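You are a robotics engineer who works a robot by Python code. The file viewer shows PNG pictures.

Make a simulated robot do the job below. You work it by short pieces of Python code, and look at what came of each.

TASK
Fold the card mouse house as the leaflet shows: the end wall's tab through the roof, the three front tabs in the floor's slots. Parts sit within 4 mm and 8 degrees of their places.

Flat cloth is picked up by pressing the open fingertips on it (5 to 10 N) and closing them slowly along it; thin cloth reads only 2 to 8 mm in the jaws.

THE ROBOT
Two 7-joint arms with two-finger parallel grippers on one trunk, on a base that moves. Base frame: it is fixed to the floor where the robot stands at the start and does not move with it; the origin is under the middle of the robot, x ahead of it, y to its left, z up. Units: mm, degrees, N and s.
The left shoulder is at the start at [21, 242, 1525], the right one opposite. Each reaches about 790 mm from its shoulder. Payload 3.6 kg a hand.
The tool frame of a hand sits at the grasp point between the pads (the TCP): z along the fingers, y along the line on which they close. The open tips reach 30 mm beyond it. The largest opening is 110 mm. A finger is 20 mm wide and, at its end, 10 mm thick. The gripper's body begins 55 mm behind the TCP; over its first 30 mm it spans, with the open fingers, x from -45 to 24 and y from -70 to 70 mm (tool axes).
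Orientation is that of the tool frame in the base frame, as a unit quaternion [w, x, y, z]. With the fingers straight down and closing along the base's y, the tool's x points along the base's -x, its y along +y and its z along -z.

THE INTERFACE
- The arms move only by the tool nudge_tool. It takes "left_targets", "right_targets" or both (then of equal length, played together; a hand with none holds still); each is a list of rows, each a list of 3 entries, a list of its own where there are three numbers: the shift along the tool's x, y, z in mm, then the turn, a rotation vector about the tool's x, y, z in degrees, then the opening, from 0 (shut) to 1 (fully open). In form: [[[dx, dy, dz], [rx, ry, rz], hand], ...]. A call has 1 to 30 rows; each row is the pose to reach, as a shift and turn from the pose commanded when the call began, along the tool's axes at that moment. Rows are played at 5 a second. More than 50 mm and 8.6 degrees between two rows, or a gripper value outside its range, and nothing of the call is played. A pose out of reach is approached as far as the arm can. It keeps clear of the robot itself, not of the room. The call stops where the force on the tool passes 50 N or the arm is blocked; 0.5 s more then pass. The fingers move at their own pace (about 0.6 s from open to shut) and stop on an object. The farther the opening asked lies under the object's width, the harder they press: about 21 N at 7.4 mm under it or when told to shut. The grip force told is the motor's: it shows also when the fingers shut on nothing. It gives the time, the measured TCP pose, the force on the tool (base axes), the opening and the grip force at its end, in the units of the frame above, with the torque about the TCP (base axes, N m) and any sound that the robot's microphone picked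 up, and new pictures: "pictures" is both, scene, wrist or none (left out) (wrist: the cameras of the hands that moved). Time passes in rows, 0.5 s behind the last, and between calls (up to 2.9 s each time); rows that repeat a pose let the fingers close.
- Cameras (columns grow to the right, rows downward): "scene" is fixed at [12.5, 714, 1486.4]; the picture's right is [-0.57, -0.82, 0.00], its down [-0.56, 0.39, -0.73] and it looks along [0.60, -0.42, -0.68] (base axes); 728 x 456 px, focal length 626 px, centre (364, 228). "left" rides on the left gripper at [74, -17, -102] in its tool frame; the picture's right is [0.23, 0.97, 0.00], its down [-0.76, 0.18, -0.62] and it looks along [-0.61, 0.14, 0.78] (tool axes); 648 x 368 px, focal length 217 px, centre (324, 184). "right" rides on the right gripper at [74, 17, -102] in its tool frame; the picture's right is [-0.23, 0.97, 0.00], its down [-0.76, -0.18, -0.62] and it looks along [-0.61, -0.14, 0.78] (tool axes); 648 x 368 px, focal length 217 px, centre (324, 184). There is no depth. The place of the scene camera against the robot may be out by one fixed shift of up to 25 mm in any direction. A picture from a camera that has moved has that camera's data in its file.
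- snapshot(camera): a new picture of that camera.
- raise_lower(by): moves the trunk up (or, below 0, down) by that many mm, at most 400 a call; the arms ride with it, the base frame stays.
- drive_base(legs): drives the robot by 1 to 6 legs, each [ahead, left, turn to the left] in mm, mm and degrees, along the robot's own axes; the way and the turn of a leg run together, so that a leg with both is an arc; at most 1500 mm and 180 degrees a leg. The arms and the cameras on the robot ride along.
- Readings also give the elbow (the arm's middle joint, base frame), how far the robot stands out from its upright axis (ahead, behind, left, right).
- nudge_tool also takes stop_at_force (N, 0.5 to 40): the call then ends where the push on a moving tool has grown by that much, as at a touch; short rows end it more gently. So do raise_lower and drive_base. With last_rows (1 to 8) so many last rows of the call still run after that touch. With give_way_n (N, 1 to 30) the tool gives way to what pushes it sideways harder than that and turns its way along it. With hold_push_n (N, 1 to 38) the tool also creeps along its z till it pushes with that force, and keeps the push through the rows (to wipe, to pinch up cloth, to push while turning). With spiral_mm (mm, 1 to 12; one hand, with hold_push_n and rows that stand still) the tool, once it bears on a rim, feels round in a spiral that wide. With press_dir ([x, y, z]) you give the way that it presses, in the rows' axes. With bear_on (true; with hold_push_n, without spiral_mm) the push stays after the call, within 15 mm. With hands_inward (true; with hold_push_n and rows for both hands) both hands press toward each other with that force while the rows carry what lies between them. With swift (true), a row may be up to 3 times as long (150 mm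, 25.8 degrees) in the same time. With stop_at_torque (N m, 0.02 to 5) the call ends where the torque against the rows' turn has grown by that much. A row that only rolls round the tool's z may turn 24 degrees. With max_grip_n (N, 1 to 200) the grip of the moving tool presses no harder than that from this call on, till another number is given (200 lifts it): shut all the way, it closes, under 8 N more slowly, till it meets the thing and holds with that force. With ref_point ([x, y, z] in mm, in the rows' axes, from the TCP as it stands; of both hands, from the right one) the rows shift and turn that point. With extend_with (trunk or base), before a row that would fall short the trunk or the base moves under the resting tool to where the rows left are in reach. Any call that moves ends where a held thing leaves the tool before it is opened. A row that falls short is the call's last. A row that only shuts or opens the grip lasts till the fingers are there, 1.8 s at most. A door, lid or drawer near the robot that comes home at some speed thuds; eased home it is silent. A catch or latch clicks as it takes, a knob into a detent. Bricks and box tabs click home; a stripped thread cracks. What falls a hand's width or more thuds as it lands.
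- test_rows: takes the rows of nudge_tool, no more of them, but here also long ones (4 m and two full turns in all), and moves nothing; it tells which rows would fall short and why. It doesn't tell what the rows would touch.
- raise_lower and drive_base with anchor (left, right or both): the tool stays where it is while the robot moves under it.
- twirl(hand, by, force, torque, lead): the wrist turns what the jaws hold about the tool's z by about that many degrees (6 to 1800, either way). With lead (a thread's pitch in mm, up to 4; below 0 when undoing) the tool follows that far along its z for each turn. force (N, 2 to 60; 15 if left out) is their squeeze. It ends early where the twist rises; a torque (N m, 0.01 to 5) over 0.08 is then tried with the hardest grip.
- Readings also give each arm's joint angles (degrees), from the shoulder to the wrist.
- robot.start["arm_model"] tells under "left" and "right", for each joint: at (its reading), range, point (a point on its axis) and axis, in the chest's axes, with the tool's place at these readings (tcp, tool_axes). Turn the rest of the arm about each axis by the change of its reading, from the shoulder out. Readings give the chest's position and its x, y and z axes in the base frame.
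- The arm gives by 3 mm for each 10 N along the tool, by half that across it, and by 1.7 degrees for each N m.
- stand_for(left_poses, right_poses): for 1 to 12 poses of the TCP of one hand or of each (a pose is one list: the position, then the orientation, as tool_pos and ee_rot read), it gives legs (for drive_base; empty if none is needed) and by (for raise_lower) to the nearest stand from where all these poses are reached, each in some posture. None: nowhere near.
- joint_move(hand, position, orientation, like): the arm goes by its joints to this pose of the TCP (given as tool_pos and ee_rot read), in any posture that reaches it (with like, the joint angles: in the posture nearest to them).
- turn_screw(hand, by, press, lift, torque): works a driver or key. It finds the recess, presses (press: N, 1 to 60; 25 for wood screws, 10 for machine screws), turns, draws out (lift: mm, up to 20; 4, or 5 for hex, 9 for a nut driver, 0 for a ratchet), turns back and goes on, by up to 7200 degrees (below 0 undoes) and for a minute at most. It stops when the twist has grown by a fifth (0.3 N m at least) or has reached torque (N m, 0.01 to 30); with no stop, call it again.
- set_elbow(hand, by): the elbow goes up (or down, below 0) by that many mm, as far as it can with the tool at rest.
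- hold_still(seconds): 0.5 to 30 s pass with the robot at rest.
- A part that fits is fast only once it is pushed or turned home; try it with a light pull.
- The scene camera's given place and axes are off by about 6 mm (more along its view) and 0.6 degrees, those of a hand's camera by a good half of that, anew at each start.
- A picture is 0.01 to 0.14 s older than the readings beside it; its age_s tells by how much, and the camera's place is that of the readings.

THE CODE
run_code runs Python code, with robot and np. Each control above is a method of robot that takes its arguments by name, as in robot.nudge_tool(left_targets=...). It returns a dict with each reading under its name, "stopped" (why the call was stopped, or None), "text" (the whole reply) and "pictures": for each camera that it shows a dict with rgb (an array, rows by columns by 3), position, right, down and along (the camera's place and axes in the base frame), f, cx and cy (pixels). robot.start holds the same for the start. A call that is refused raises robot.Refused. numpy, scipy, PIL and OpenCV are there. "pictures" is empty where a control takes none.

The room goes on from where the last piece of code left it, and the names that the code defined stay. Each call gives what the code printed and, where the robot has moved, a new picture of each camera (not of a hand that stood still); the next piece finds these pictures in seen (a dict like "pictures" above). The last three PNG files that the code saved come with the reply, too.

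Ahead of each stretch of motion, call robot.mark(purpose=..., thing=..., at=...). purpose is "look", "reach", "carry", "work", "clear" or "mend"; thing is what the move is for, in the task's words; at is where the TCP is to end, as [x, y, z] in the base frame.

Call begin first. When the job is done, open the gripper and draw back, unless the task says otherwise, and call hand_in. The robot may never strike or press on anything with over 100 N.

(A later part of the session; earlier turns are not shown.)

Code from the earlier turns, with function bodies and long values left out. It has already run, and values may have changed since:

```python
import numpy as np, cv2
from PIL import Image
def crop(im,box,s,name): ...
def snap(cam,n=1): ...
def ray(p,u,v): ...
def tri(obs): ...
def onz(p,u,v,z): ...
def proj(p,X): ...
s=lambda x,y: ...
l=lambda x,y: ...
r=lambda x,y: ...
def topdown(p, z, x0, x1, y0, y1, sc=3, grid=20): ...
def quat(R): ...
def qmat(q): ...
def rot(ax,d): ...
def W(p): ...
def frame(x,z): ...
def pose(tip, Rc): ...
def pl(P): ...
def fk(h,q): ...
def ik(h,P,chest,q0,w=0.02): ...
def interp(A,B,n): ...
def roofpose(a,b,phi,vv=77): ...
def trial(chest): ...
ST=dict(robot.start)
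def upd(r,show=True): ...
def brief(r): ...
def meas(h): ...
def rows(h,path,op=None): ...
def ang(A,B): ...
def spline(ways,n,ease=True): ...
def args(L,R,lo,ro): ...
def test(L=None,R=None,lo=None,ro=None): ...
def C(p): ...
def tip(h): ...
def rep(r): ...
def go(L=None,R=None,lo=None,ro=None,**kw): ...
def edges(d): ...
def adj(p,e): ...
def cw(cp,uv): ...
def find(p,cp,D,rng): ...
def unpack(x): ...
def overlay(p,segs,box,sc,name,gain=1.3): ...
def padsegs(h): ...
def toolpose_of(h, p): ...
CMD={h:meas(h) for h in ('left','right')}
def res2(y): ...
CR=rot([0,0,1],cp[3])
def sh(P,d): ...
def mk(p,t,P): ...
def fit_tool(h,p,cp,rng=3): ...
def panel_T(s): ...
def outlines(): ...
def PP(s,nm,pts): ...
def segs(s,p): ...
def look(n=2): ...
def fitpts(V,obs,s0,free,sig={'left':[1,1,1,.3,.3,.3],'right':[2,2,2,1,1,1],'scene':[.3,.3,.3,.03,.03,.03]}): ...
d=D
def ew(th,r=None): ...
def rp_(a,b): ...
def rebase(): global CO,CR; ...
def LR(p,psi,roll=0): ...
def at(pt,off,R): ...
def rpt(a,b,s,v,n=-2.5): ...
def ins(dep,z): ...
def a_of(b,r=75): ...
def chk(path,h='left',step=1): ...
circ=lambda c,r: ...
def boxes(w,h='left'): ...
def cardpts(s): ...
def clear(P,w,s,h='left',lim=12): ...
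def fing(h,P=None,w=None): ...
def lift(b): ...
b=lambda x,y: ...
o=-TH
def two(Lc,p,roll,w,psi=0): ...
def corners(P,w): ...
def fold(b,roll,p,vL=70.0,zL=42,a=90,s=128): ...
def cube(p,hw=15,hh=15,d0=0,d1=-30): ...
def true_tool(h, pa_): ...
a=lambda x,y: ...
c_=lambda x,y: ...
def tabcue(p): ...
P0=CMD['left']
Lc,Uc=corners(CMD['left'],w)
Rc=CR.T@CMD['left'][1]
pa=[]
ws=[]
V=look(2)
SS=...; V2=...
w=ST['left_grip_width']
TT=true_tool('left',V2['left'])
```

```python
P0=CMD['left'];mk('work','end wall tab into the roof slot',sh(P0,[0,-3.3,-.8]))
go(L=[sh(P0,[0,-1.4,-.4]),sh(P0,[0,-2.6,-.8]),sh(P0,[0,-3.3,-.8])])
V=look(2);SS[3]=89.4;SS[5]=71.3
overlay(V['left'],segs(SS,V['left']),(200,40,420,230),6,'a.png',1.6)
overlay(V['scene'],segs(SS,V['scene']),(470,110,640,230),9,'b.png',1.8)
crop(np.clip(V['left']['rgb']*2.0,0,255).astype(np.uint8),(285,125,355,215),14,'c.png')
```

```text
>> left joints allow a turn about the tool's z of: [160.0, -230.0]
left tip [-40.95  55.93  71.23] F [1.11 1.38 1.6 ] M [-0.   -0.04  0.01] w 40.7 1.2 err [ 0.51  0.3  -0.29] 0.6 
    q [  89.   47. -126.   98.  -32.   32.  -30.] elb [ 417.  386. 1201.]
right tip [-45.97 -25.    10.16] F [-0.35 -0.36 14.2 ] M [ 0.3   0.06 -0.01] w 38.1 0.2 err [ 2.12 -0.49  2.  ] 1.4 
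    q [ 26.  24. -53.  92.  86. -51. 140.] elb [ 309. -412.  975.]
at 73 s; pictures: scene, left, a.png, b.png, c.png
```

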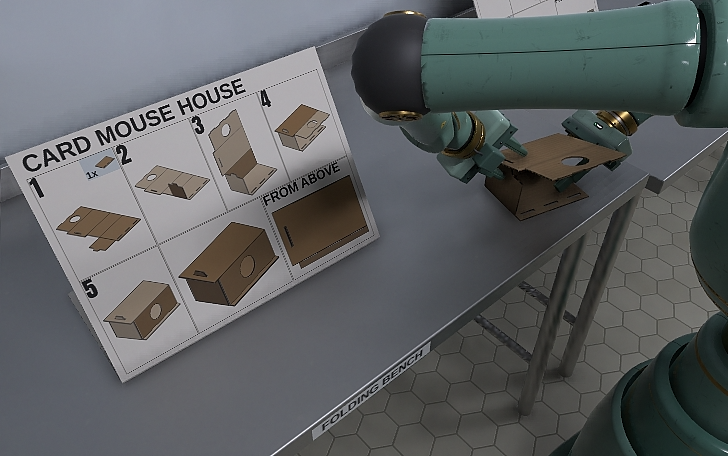

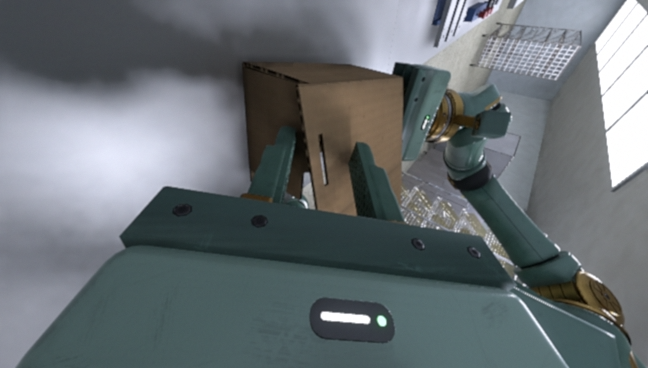

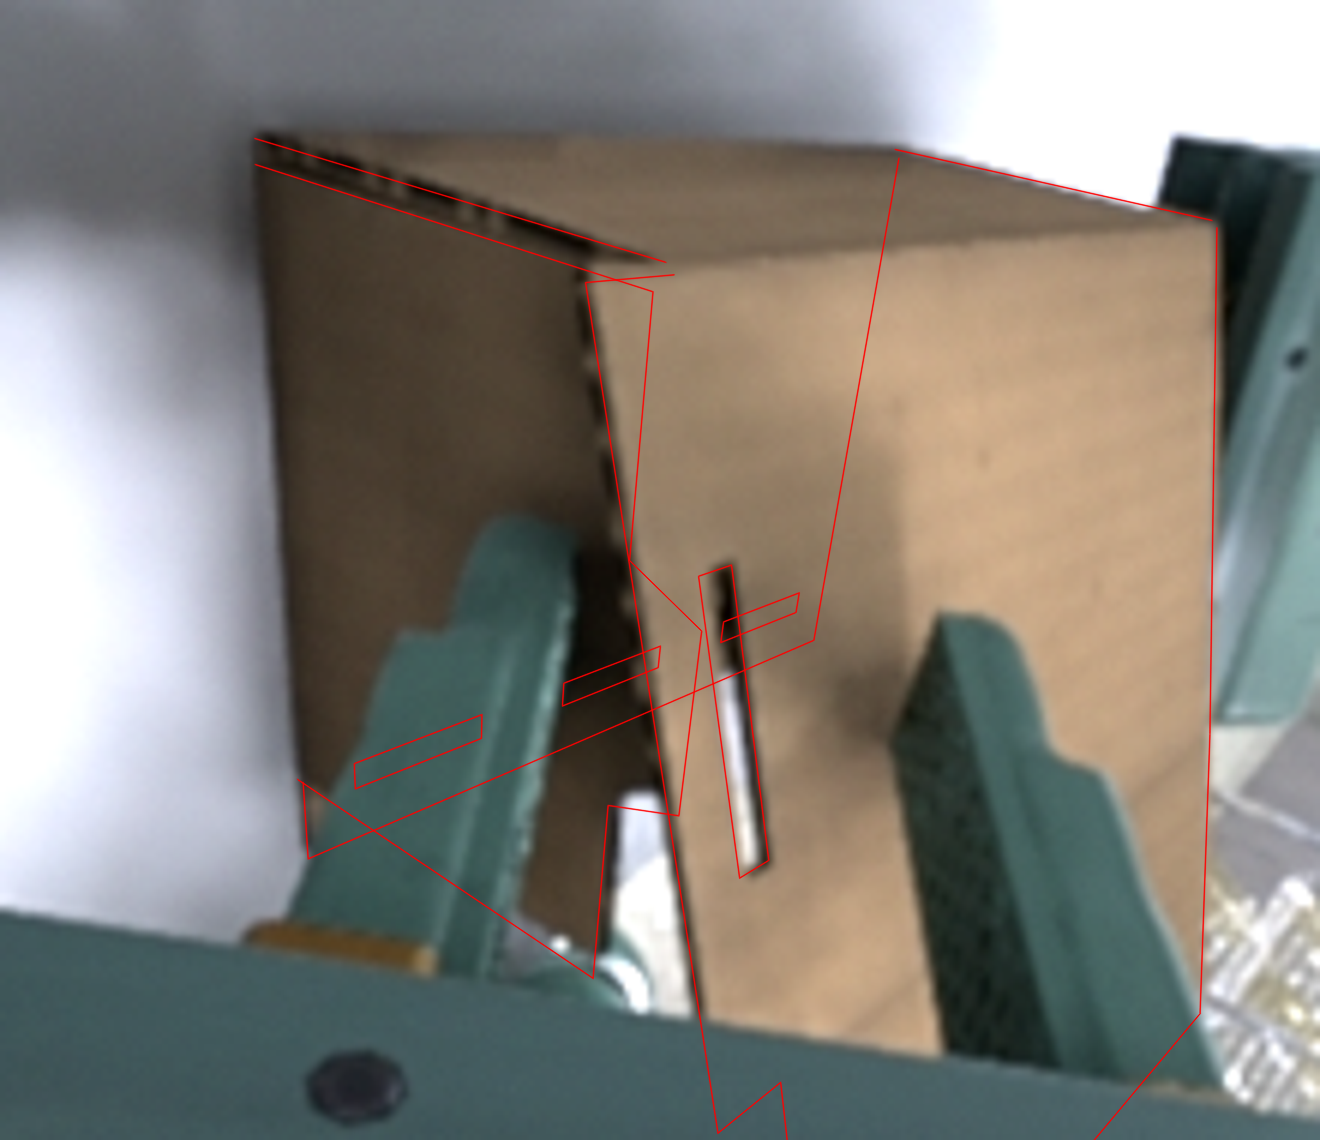

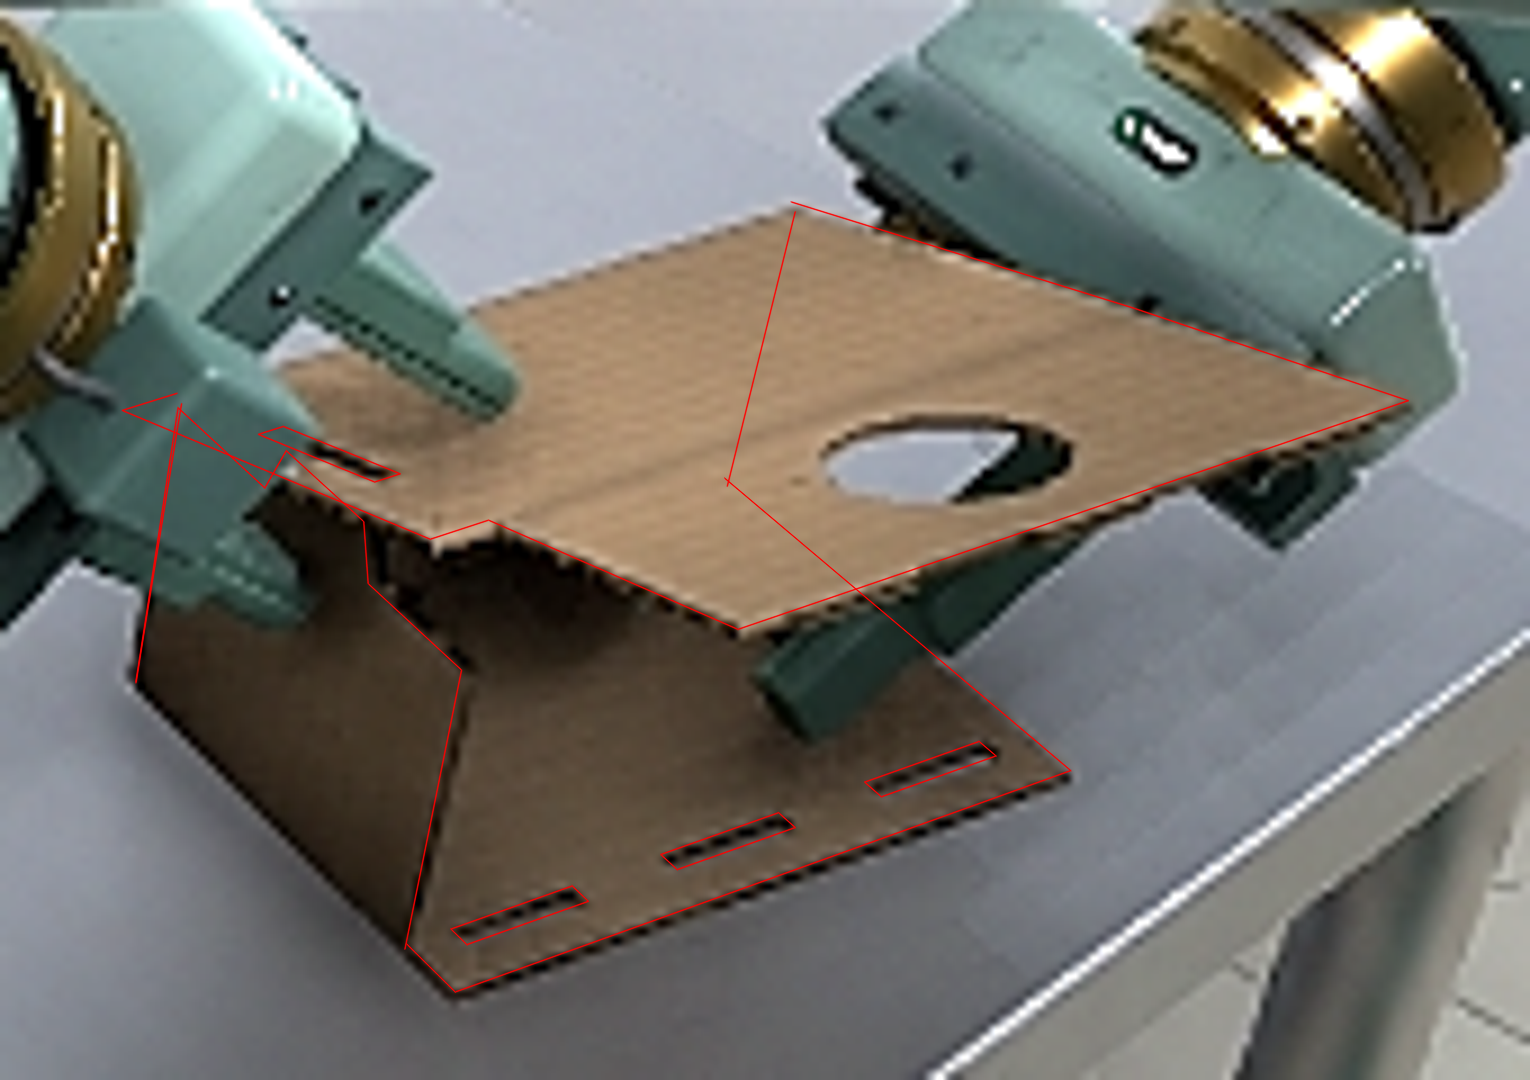

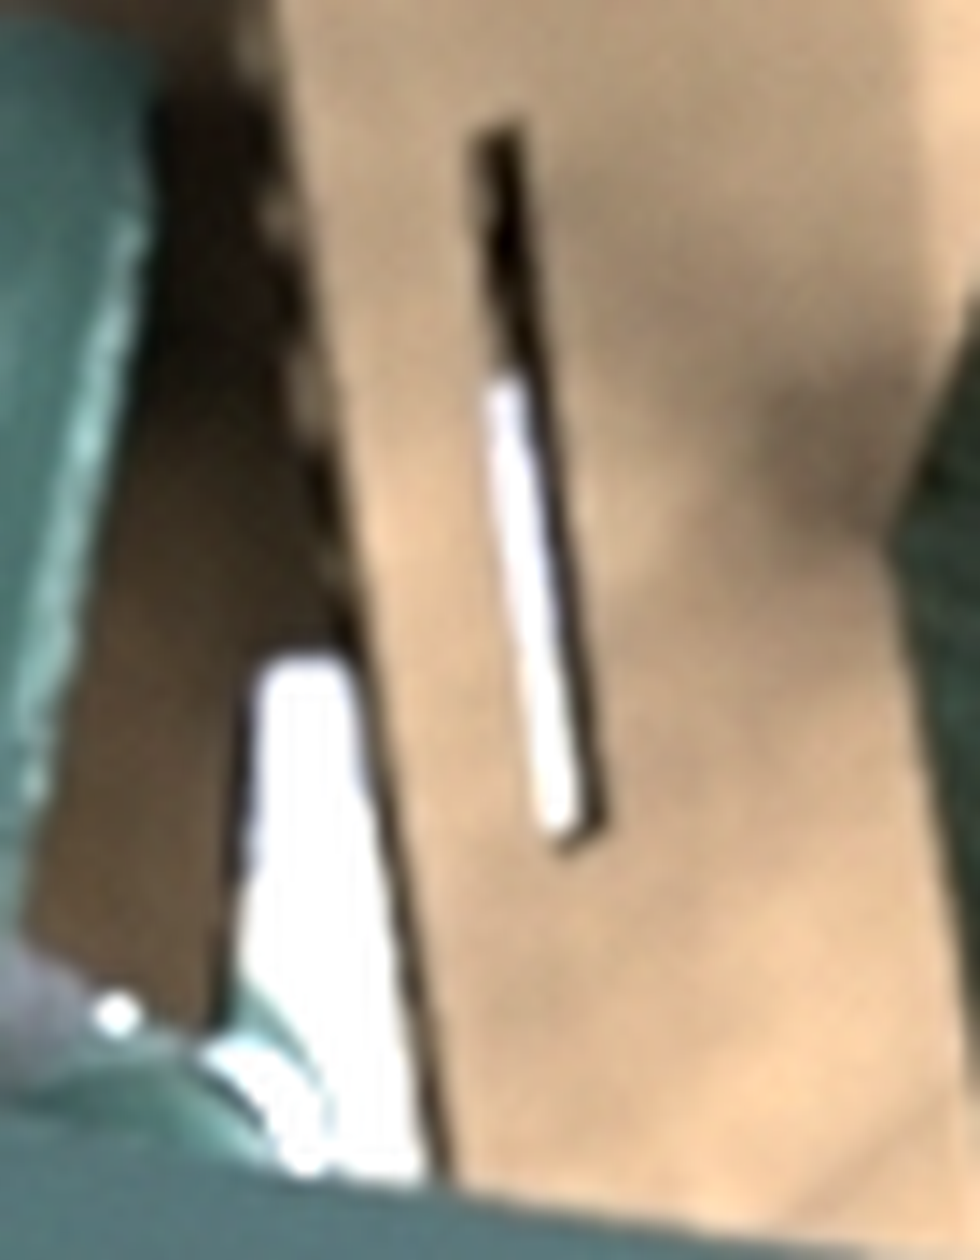

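```python
SS,V2=fitpts(V,[('left','roof',(65,82.1,o),a(590,267)),('left','back',(0,70.1,o),a(257,131)),('left','back',(0,-70.1,o),a(900,148)),('left','roof',(65,-70.1,o),a(1218,223)),('left','roof',(93.3,72.3,o),a(705,567)),('left','roof',(126.7,72.3,o),a(743,881)),('left','end',(d['t0'],d['eh'],0),a(621,792)),
('scene','end',(d['e0'],d['eh'],0),c_(479,668)),('scene','floor',(d['lip'],70.1),c_(456,992)),('scene','floor',(d['lip'],-70.1),c_(1071,769)),('scene','front',(218,70.1,o),c_(744,629)),('scene','front',(218,-70.1,o),c_(1412,401)),('scene','roof',(65,-70.1,o),c_(792,209)),('scene','roof',(155,82.1,o),c_(436,542))],SS,[0,1,2,3,4,5,6])
w=ST['left_grip_width'];TT=true_tool('left',V2['left']);print(corners(TT,w),corners(CMD['left'],w),C(PP(SS,'end',(-40,69+55,o))))
print('tab',C(PP(SS,'end',[(d['tt1'],d['th'],0),(d['tt1'],d['th'],o)])),'slot',C(PP(SS,'roof',[(99,67.3,0),(99,72.3,0)])))
```

```text
state [-0.4  -0.37  0.08 89.32 90.04 71.15  1.3 ] sd [0.82 0.72 0.18 0.46 0.29 0.46 1.04] maxres px 1.45 {'left': array([-0.13,  0.58,  1.34,  0.16,  0.04, -0.13]), 'scene': array([-0.1 , -0.11, -0.  ,  0.02, -0.01, -0.01])}
(array([-48.89,  69.09,  53.44]), array([-52.77,  42.32,  85.19])) (array([-49.18,  69.04,  54.48]), array([-52.81,  42.27,  86.24])) [[-40.49  70.48  55.53]]
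tab [[-33.18  68.23  75.91]
 [-33.18  70.73  75.88]] slot [[-33.12  66.88  75.33]
 [-33.13  71.88  75.33]]
at 73 s; pictures: none, as the robot has not moved
```

```python
P0=CMD['left']
pa=[sh(P0,dd) for dd in ([.3,.7,-.5],[.3,.8,-1.5],[0,.9,-2.7],[-.3,1.0,-4],[-.6,1.1,-5.5])]
mk('work','end wall tab into the roof slot',pa[-1]);go(L=pa)
V=look(2);SS[5]=76.5
overlay(V['left'],segs(SS,V['left']),(200,40,420,230),6,'a.png',1.6)
crop(np.clip(V['left']['rgb']*2.0,0,255).astype(np.uint8),(285,125,355,215),14,'c.png')
```

```text
>> left joints allow a turn about the tool's z of: [160.0, -230.0]
left tip [-41.28  56.39  68.78] F [ 3.06 -0.16  9.1 ] M [-0.35  0.1   0.04] w 41.6 3.8 err [ 0.81 -0.13  2.51] 0.9 
    q [  88.   47. -126.   97.  -31.   33.  -31.] elb [ 419.  387. 1201.]
right tip [-46.09 -25.13  10.12] F [ 0.18  0.84 13.8 ] M [ 0.24  0.07 -0.02] w 38.1 0.0 err [ 2.03 -0.61  2.  ] 1.3 
    q [ 26.  24. -53.  92.  86. -51. 140.] elb [ 309. -412.  975.]
at 75 s; pictures: scene, a.png, c.png
```

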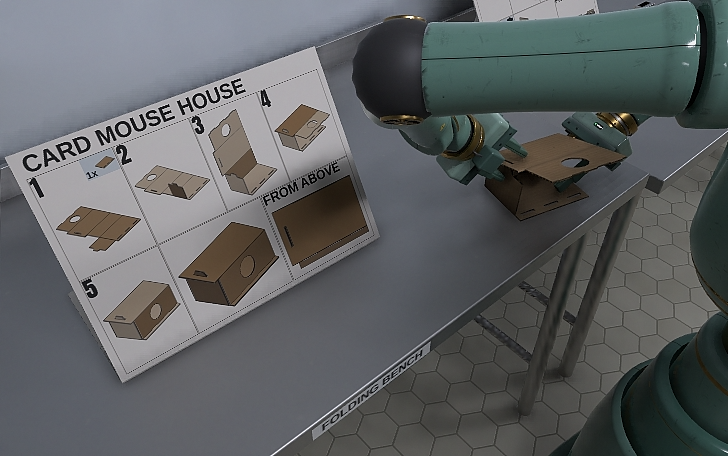

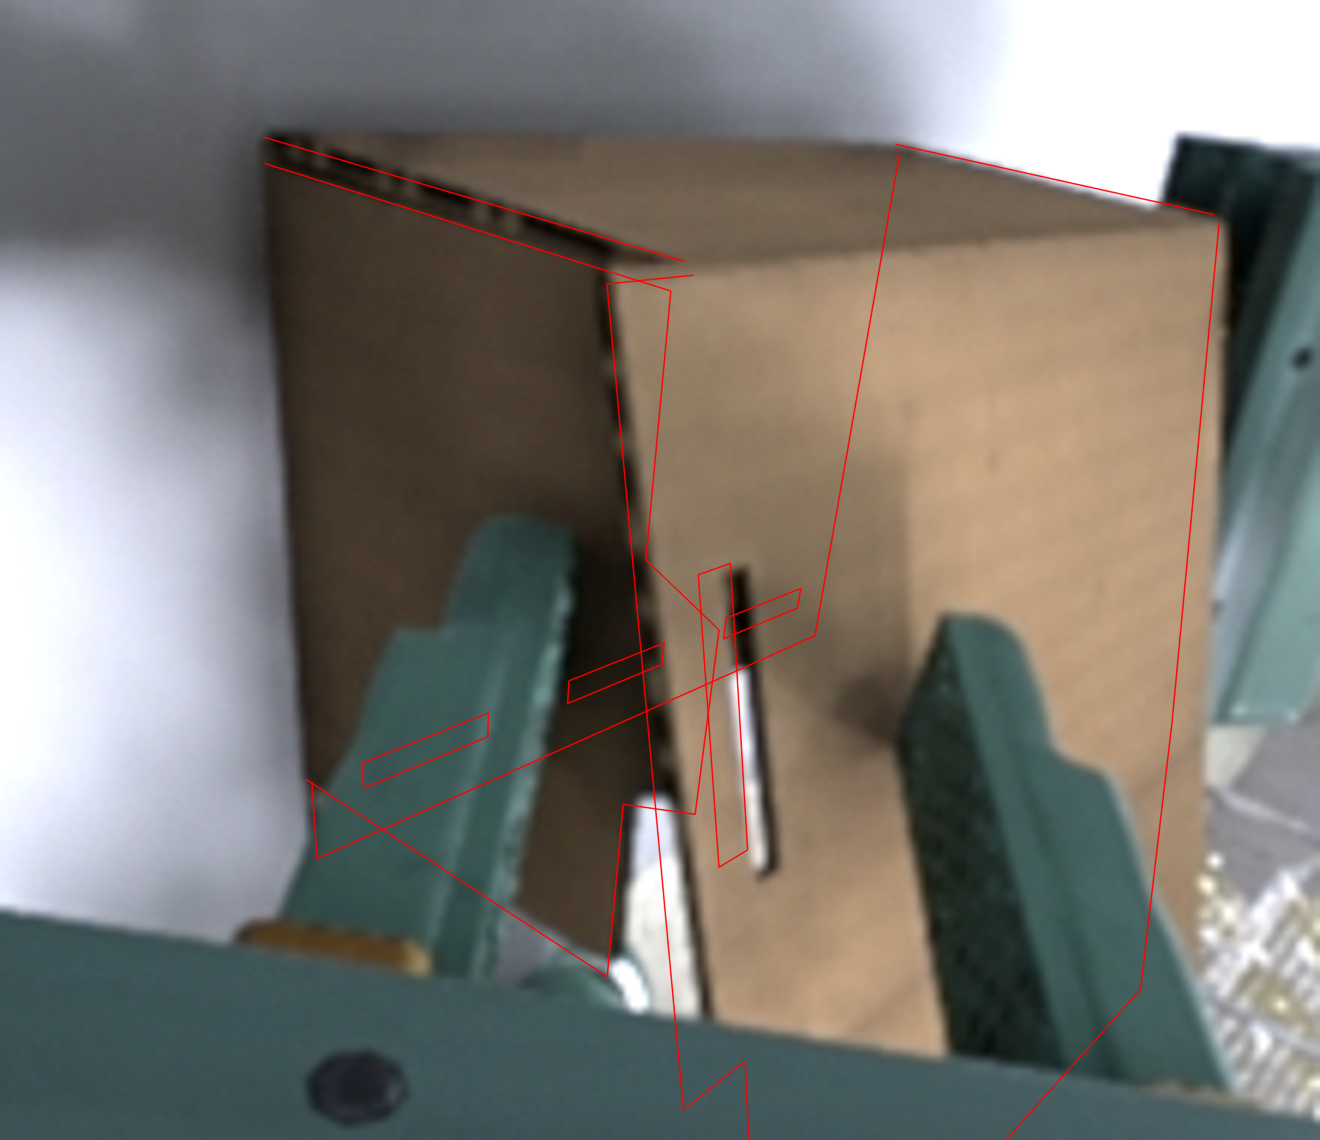

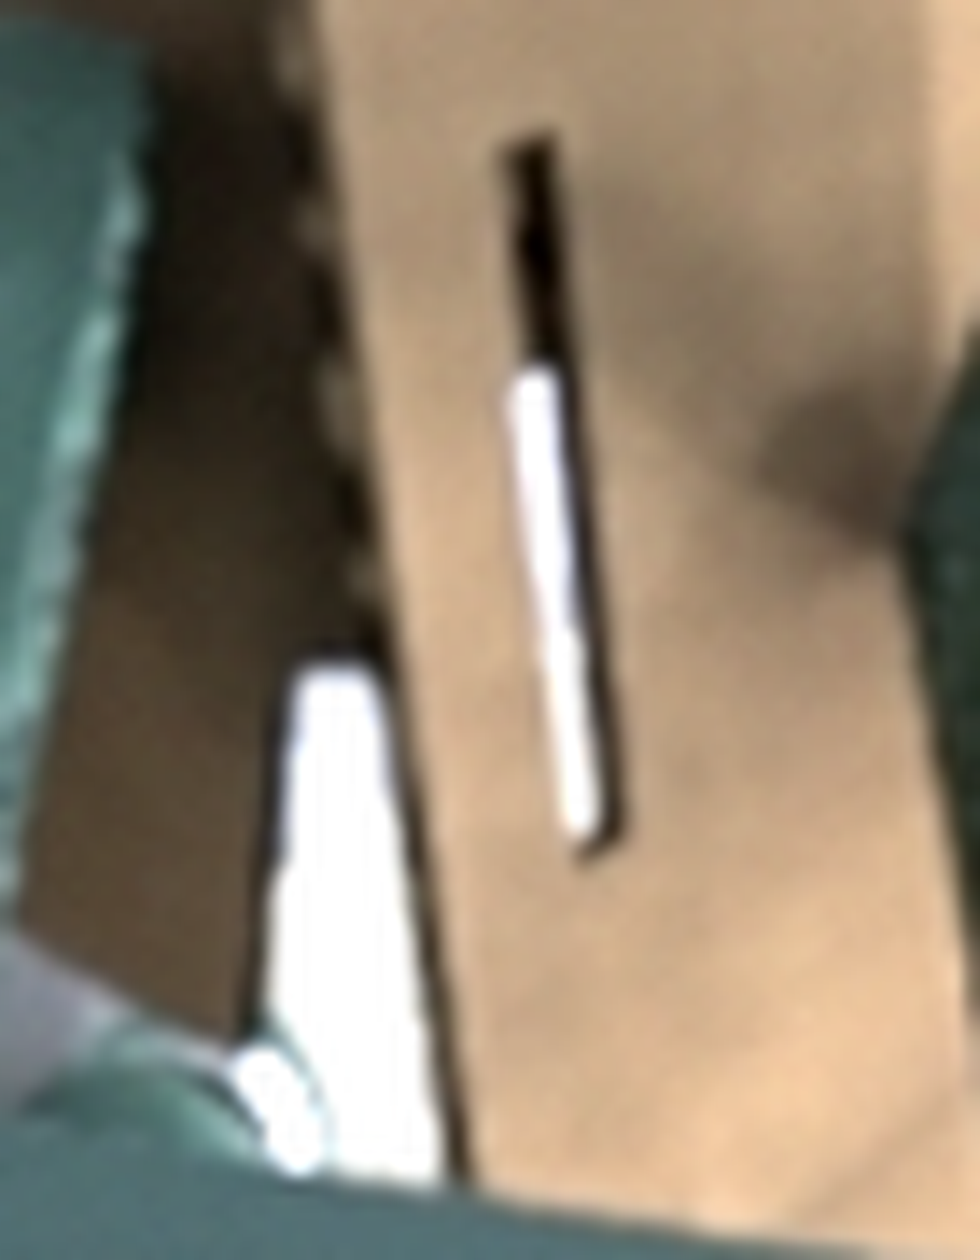

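```python
V=look(8)
def gam(im,g=.6,k=1.): return (np.clip(im/255*k,0,1)**g*255).astype(np.uint8)
crop(gam(V['left']['rgb']),(300,122,345,192),18,'a.png')
crop(gam(V['scene']['rgb'],.6,1.3),(475,140,560,225),13,'b.png')
crop(gam(V['right']['rgb']),(0,0,648,368),2.4,'c.png')
SS,V2=fitpts(V,[('left','roof',(65,82.1,o),a(610,267)),('left','back',(0,70.1,o),a(266,131)),('left','back',(0,-70.1,o),a(903,145)),('left','roof',(65,-70.1,o),a(1224,221)),('left','roof',(93.3,72.3,o),a(717,572)),('left','roof',(126.7,72.3,o),a(750,883)),('left','end',(d['t0'],d['eh'],0),a(637,795)),
('scene','floor',(d['lip'],70.1),c_(456,992)),('scene','floor',(d['lip'],-70.1),c_(1071,769)),('scene','roof',(65,-70.1,o),c_(792,209))],SS,[0,1,2,3,4,5])
print('tab',C(PP(SS,'end',[(d['tt1'],d['th'],0),(d['tt1'],d['th'],o)])),'slot',C(PP(SS,'roof',[(99,67.3,0),(99,72.3,0)])),C(V2['left']['position']))
```

```text
state [-0.43  0.23 -0.22 89.64 89.9  72.4   1.3 ] sd [0.86 0.75 0.22 0.6  0.34 0.52] maxres px 1.45 {'left': array([-0.26, -0.06,  1.3 ,  0.08, -0.13, -0.22]), 'scene': array([-0.09, -0.03,  0.01,  0.01, -0.02, -0.  ])}
tab [[-32.86  68.58  75.91]
 [-32.85  71.08  75.9 ]] slot [[-32.82  67.66  74.7 ]
 [-32.81  72.66  74.7 ]] [ 23.04 173.53 149.77]
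at 75 s; pictures: a.png, b.png, c.png
```

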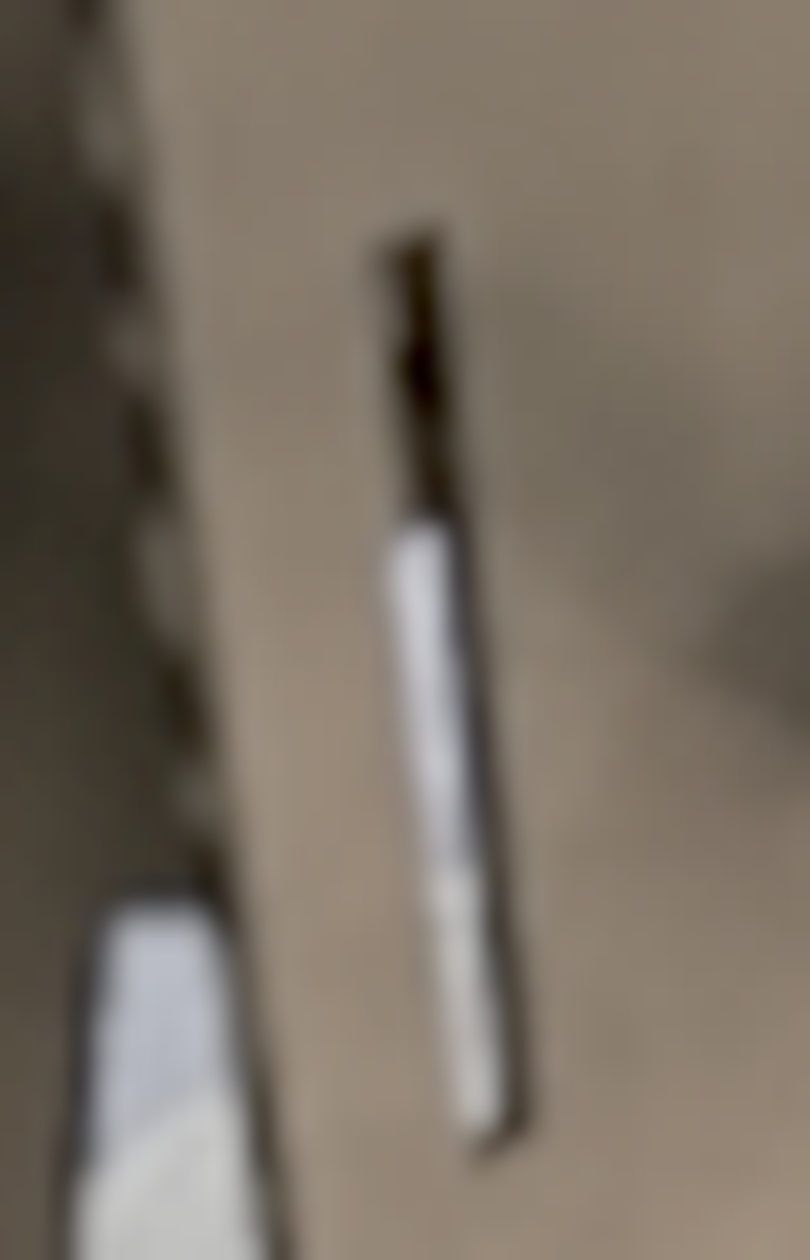

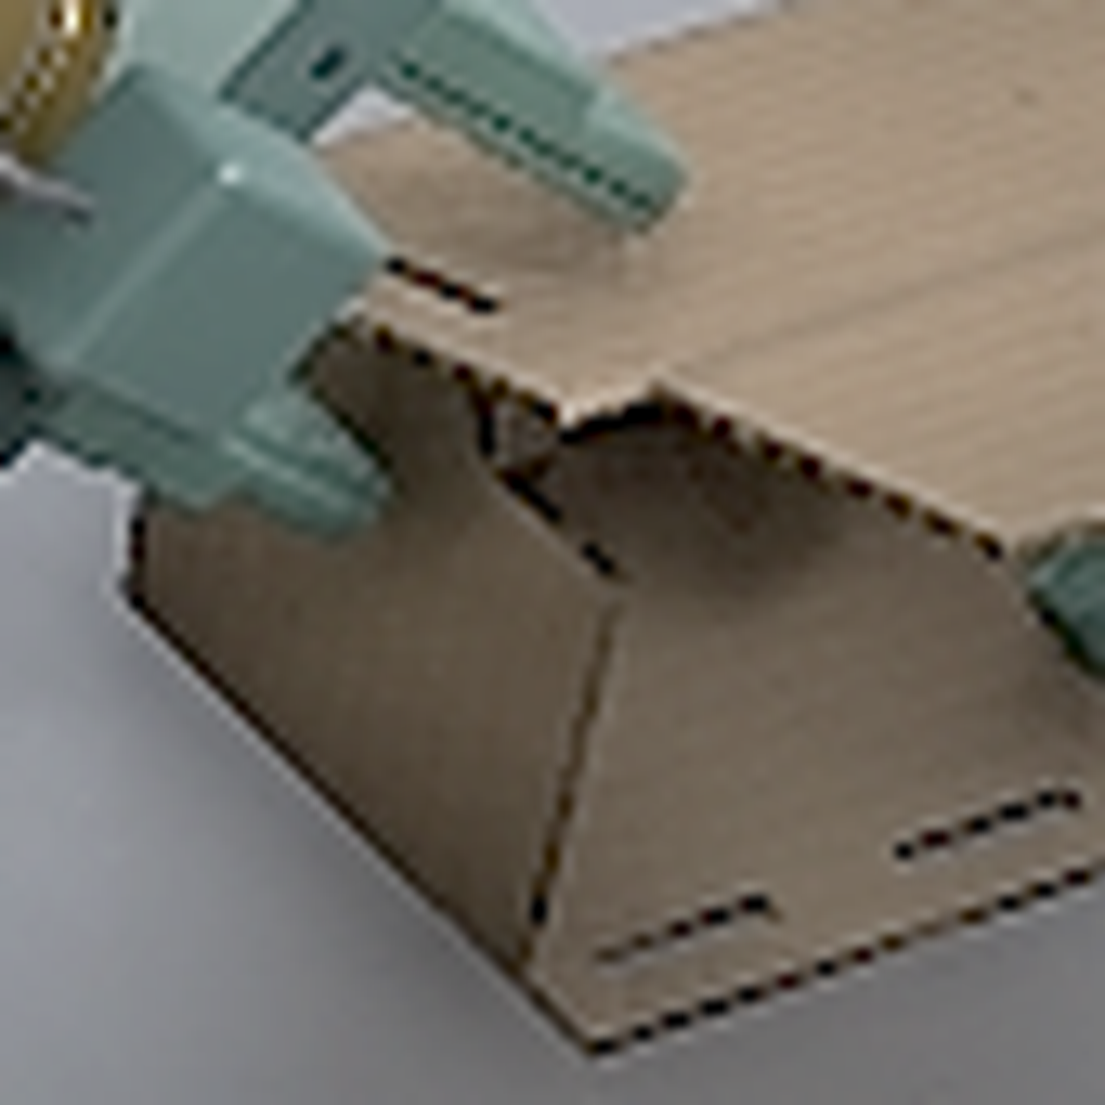

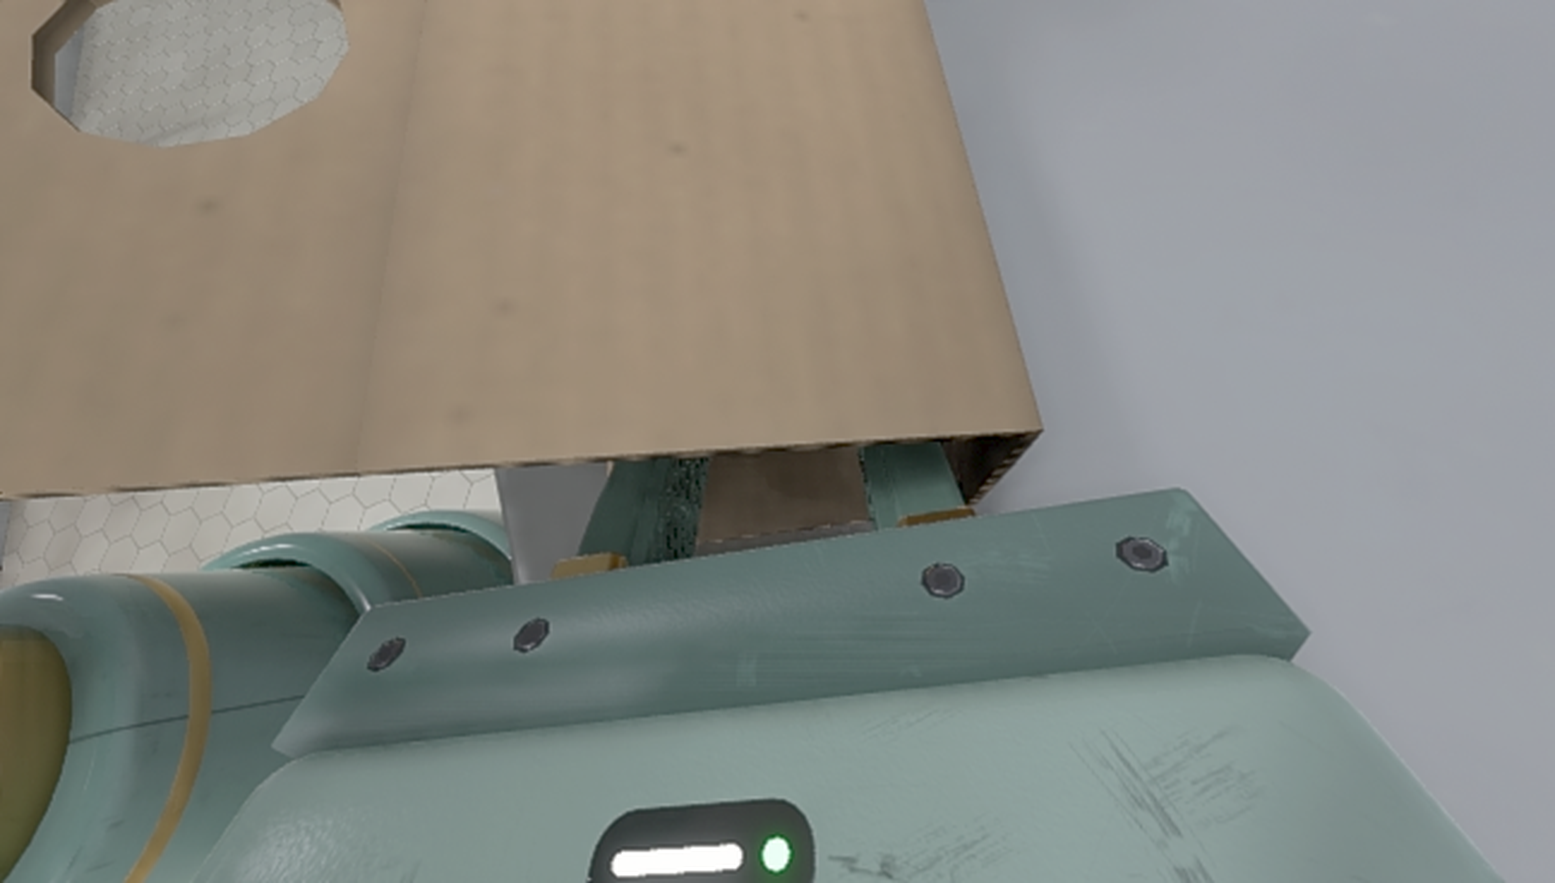

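```python
Vb=V;P0=CMD['left']
pa=[sh(P0,dd) for dd in ([.8,.1,3],[2,.3,5],[3,.3,5.3])]
mk('mend','end wall tab into the roof slot',pa[-1]);go(L=pa)
V=look(4)
def cmp(*ims):
    Image.fromarray(np.hstack([np.array(Image.fromarray(gam(i['left']['rgb'])).crop((295,122,340,200)).resize((45*14,78*14),Image.LANCZOS)) for i in ims])).save('a.png')
cmp(Vb,V)
overlay(V['left'],segs(SS,V['left']),(200,40,420,230),6,'b.png',1.6)
```

```text
>> left joints allow a turn about the tool's z of: [160.0, -230.0]
left tip [-38.23  57.5   71.98] F [0.59 0.79 1.2 ] M [0.   0.06 0.03] w 40.3 0.9 err [0.81 0.51 0.61] 0.5 
    q [  89.   47. -126.   97.  -32.   33.  -30.] elb [ 418.  389. 1198.]
right tip [-46.09 -25.13  10.12] F [ 0.15  0.33 13.5 ] M [ 0.29  0.09 -0.01] w 38.1 0.1 err [ 2.03 -0.61  2.  ] 1.3 
    q [ 26.  24. -53.  92.  86. -51. 140.] elb [ 309. -412.  975.]
at 76 s; pictures: scene, a.png, b.png
```

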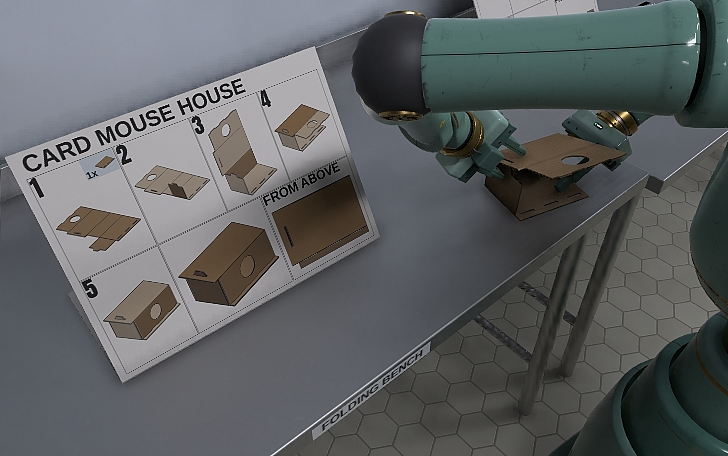

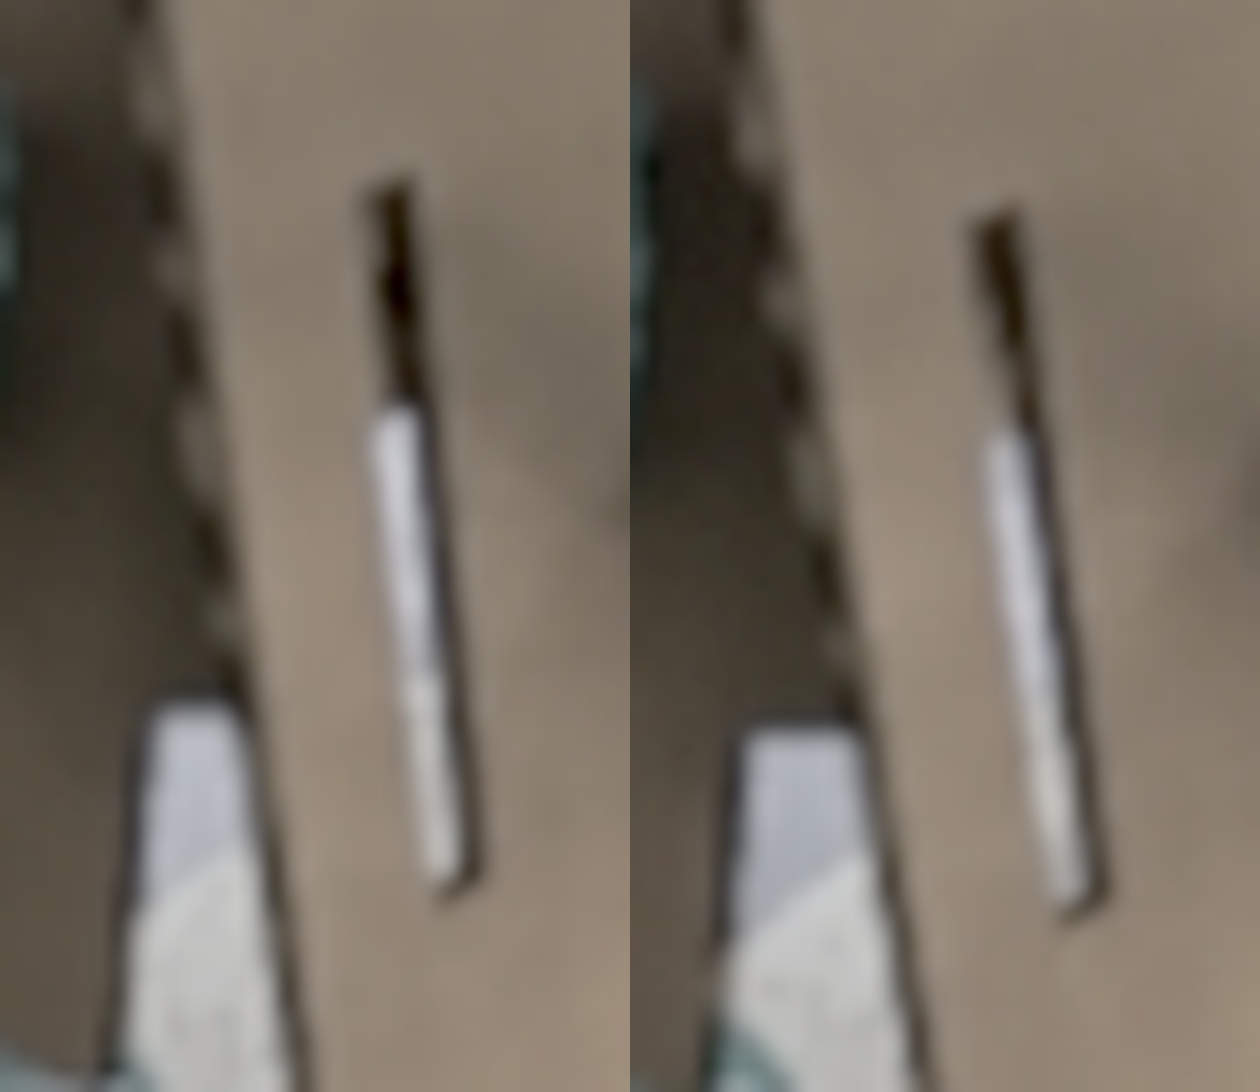

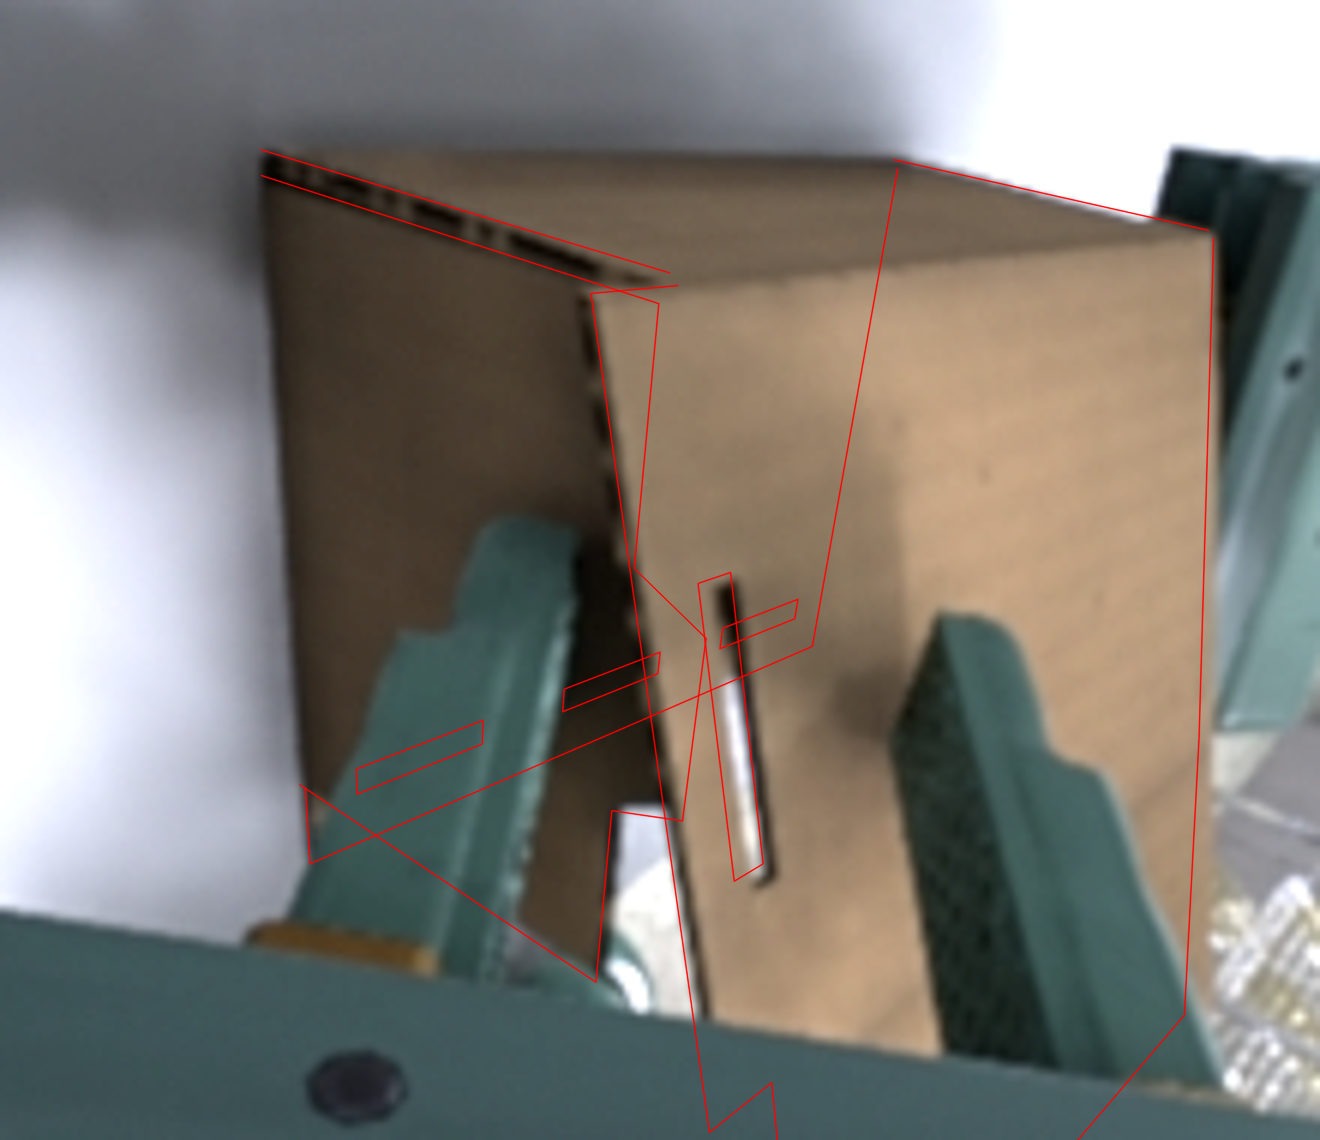

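```python
P0=CMD['left']
pa=[sh(P0,dd) for dd in ([-.3,.1,-1.2],[-.6,.2,-2.4],[-.9,.2,-3.6],[-1.2,.2,-4.8])]
mk('work','end wall tab into the roof slot',pa[-1]);go(L=pa)
V=look(4);cmp(Vb,V)
```

```text
>> left joints allow a turn about the tool's z of: [160.0, -230.0]
left tip [-38.53  58.17  67.28] F [0.17 0.23 3.1 ] M [-0.04  0.02  0.03] w 40.3 1.0 err [1.71 0.97 0.71] 0.5 
    q [  88.   47. -126.   96.  -32.   33.  -30.] elb [ 419.  385. 1199.]
right tip [-46.06 -25.11  10.16] F [ 0.54 -0.22 13.6 ] M [ 0.25  0.06 -0.01] w 37.9 0.1 err [ 2.03 -0.61  2.  ] 1.4 
    q [ 26.  24. -53.  92.  86. -51. 140.] elb [ 309. -412.  975.]
at 77 s; pictures: scene, left, a.png
```

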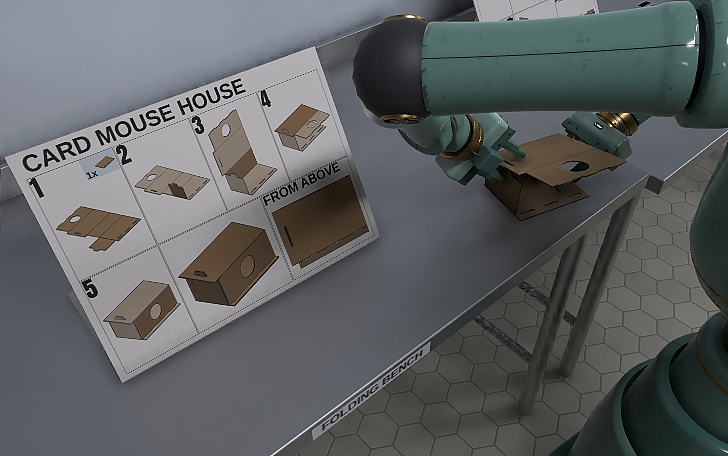

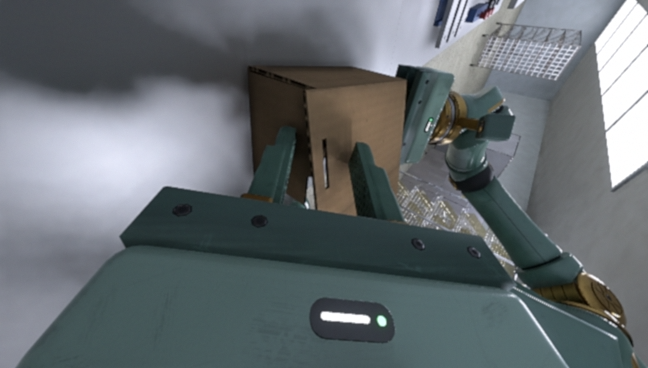

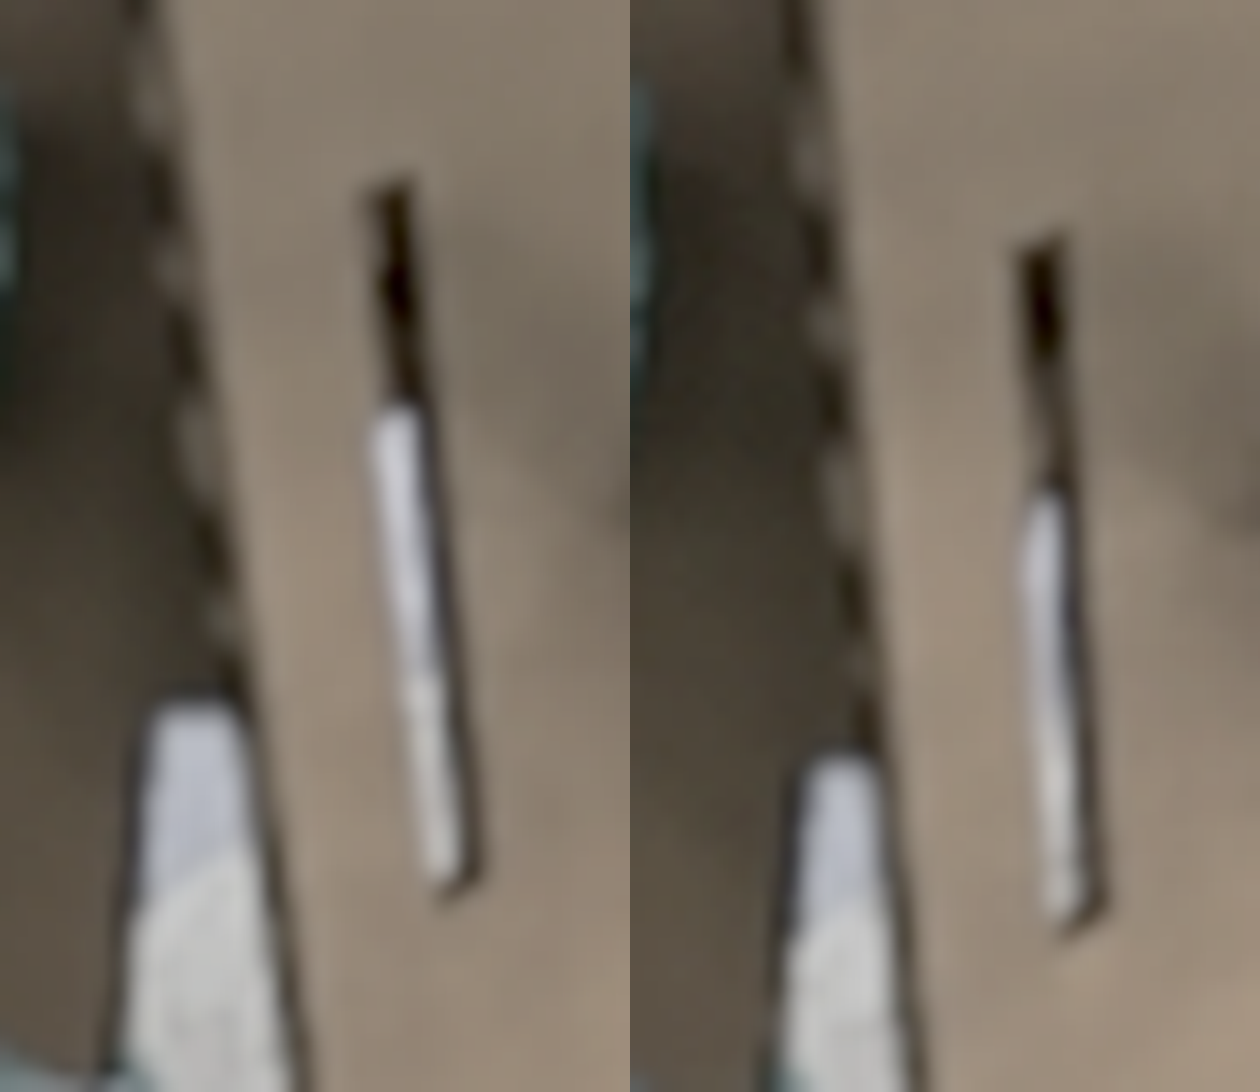

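```python
P0=CMD['left'];print(corners(P0,40.3))
pa=[sh(P0,[-np.interp(z,[0,8,15],[0,1.3,1.6]),min(1.5,z*.15),-z]) for z in (2,5,8,10.5,12.5,14,15,16,17,18)]
mk('work','roof',pa[-1]);r_=go(L=pa);print([l for l in r_['text'].split('\n') if 'sound' in l or 'click' in l])
V=look(3);SS[3:6]=89.3,90,90
overlay(V['left'],segs(SS,V['left']),(200,40,420,230),6,'a.png',1.6)
overlay(V['scene'],segs(SS,V['scene']),(470,110,640,230),9,'b.png',1.8)
```

```text
(array([-48.  ,  70.52,  49.63]), array([-51.6 ,  44.  ,  81.09]))
>> left joints allow a turn about the tool's z of: [160.0, -230.0]
>> heard: click
left tip [-41.91  59.18  51.42] F [ 0.57  1.6  10.8 ] M [-0.38  0.09 -0.01] w 41.6 3.5 err [0.01 0.61 2.71] 0.8 
    q [  84.   46. -124.   94.  -31.   34.  -33.] elb [ 416.  386. 1183.]
right tip [-46.29 -25.16  10.12] F [-0.18 -0.13 13.9 ] M [0.27 0.05 0.  ] w 38.0 0.0 err [ 1.84 -0.63  2.  ] 1.3 
    q [ 26.  24. -53.  92.  86. -51. 140.] elb [ 309. -412.  975.]
['heard: click']
at 79 s; pictures: scene, left, a.png, b.png
```

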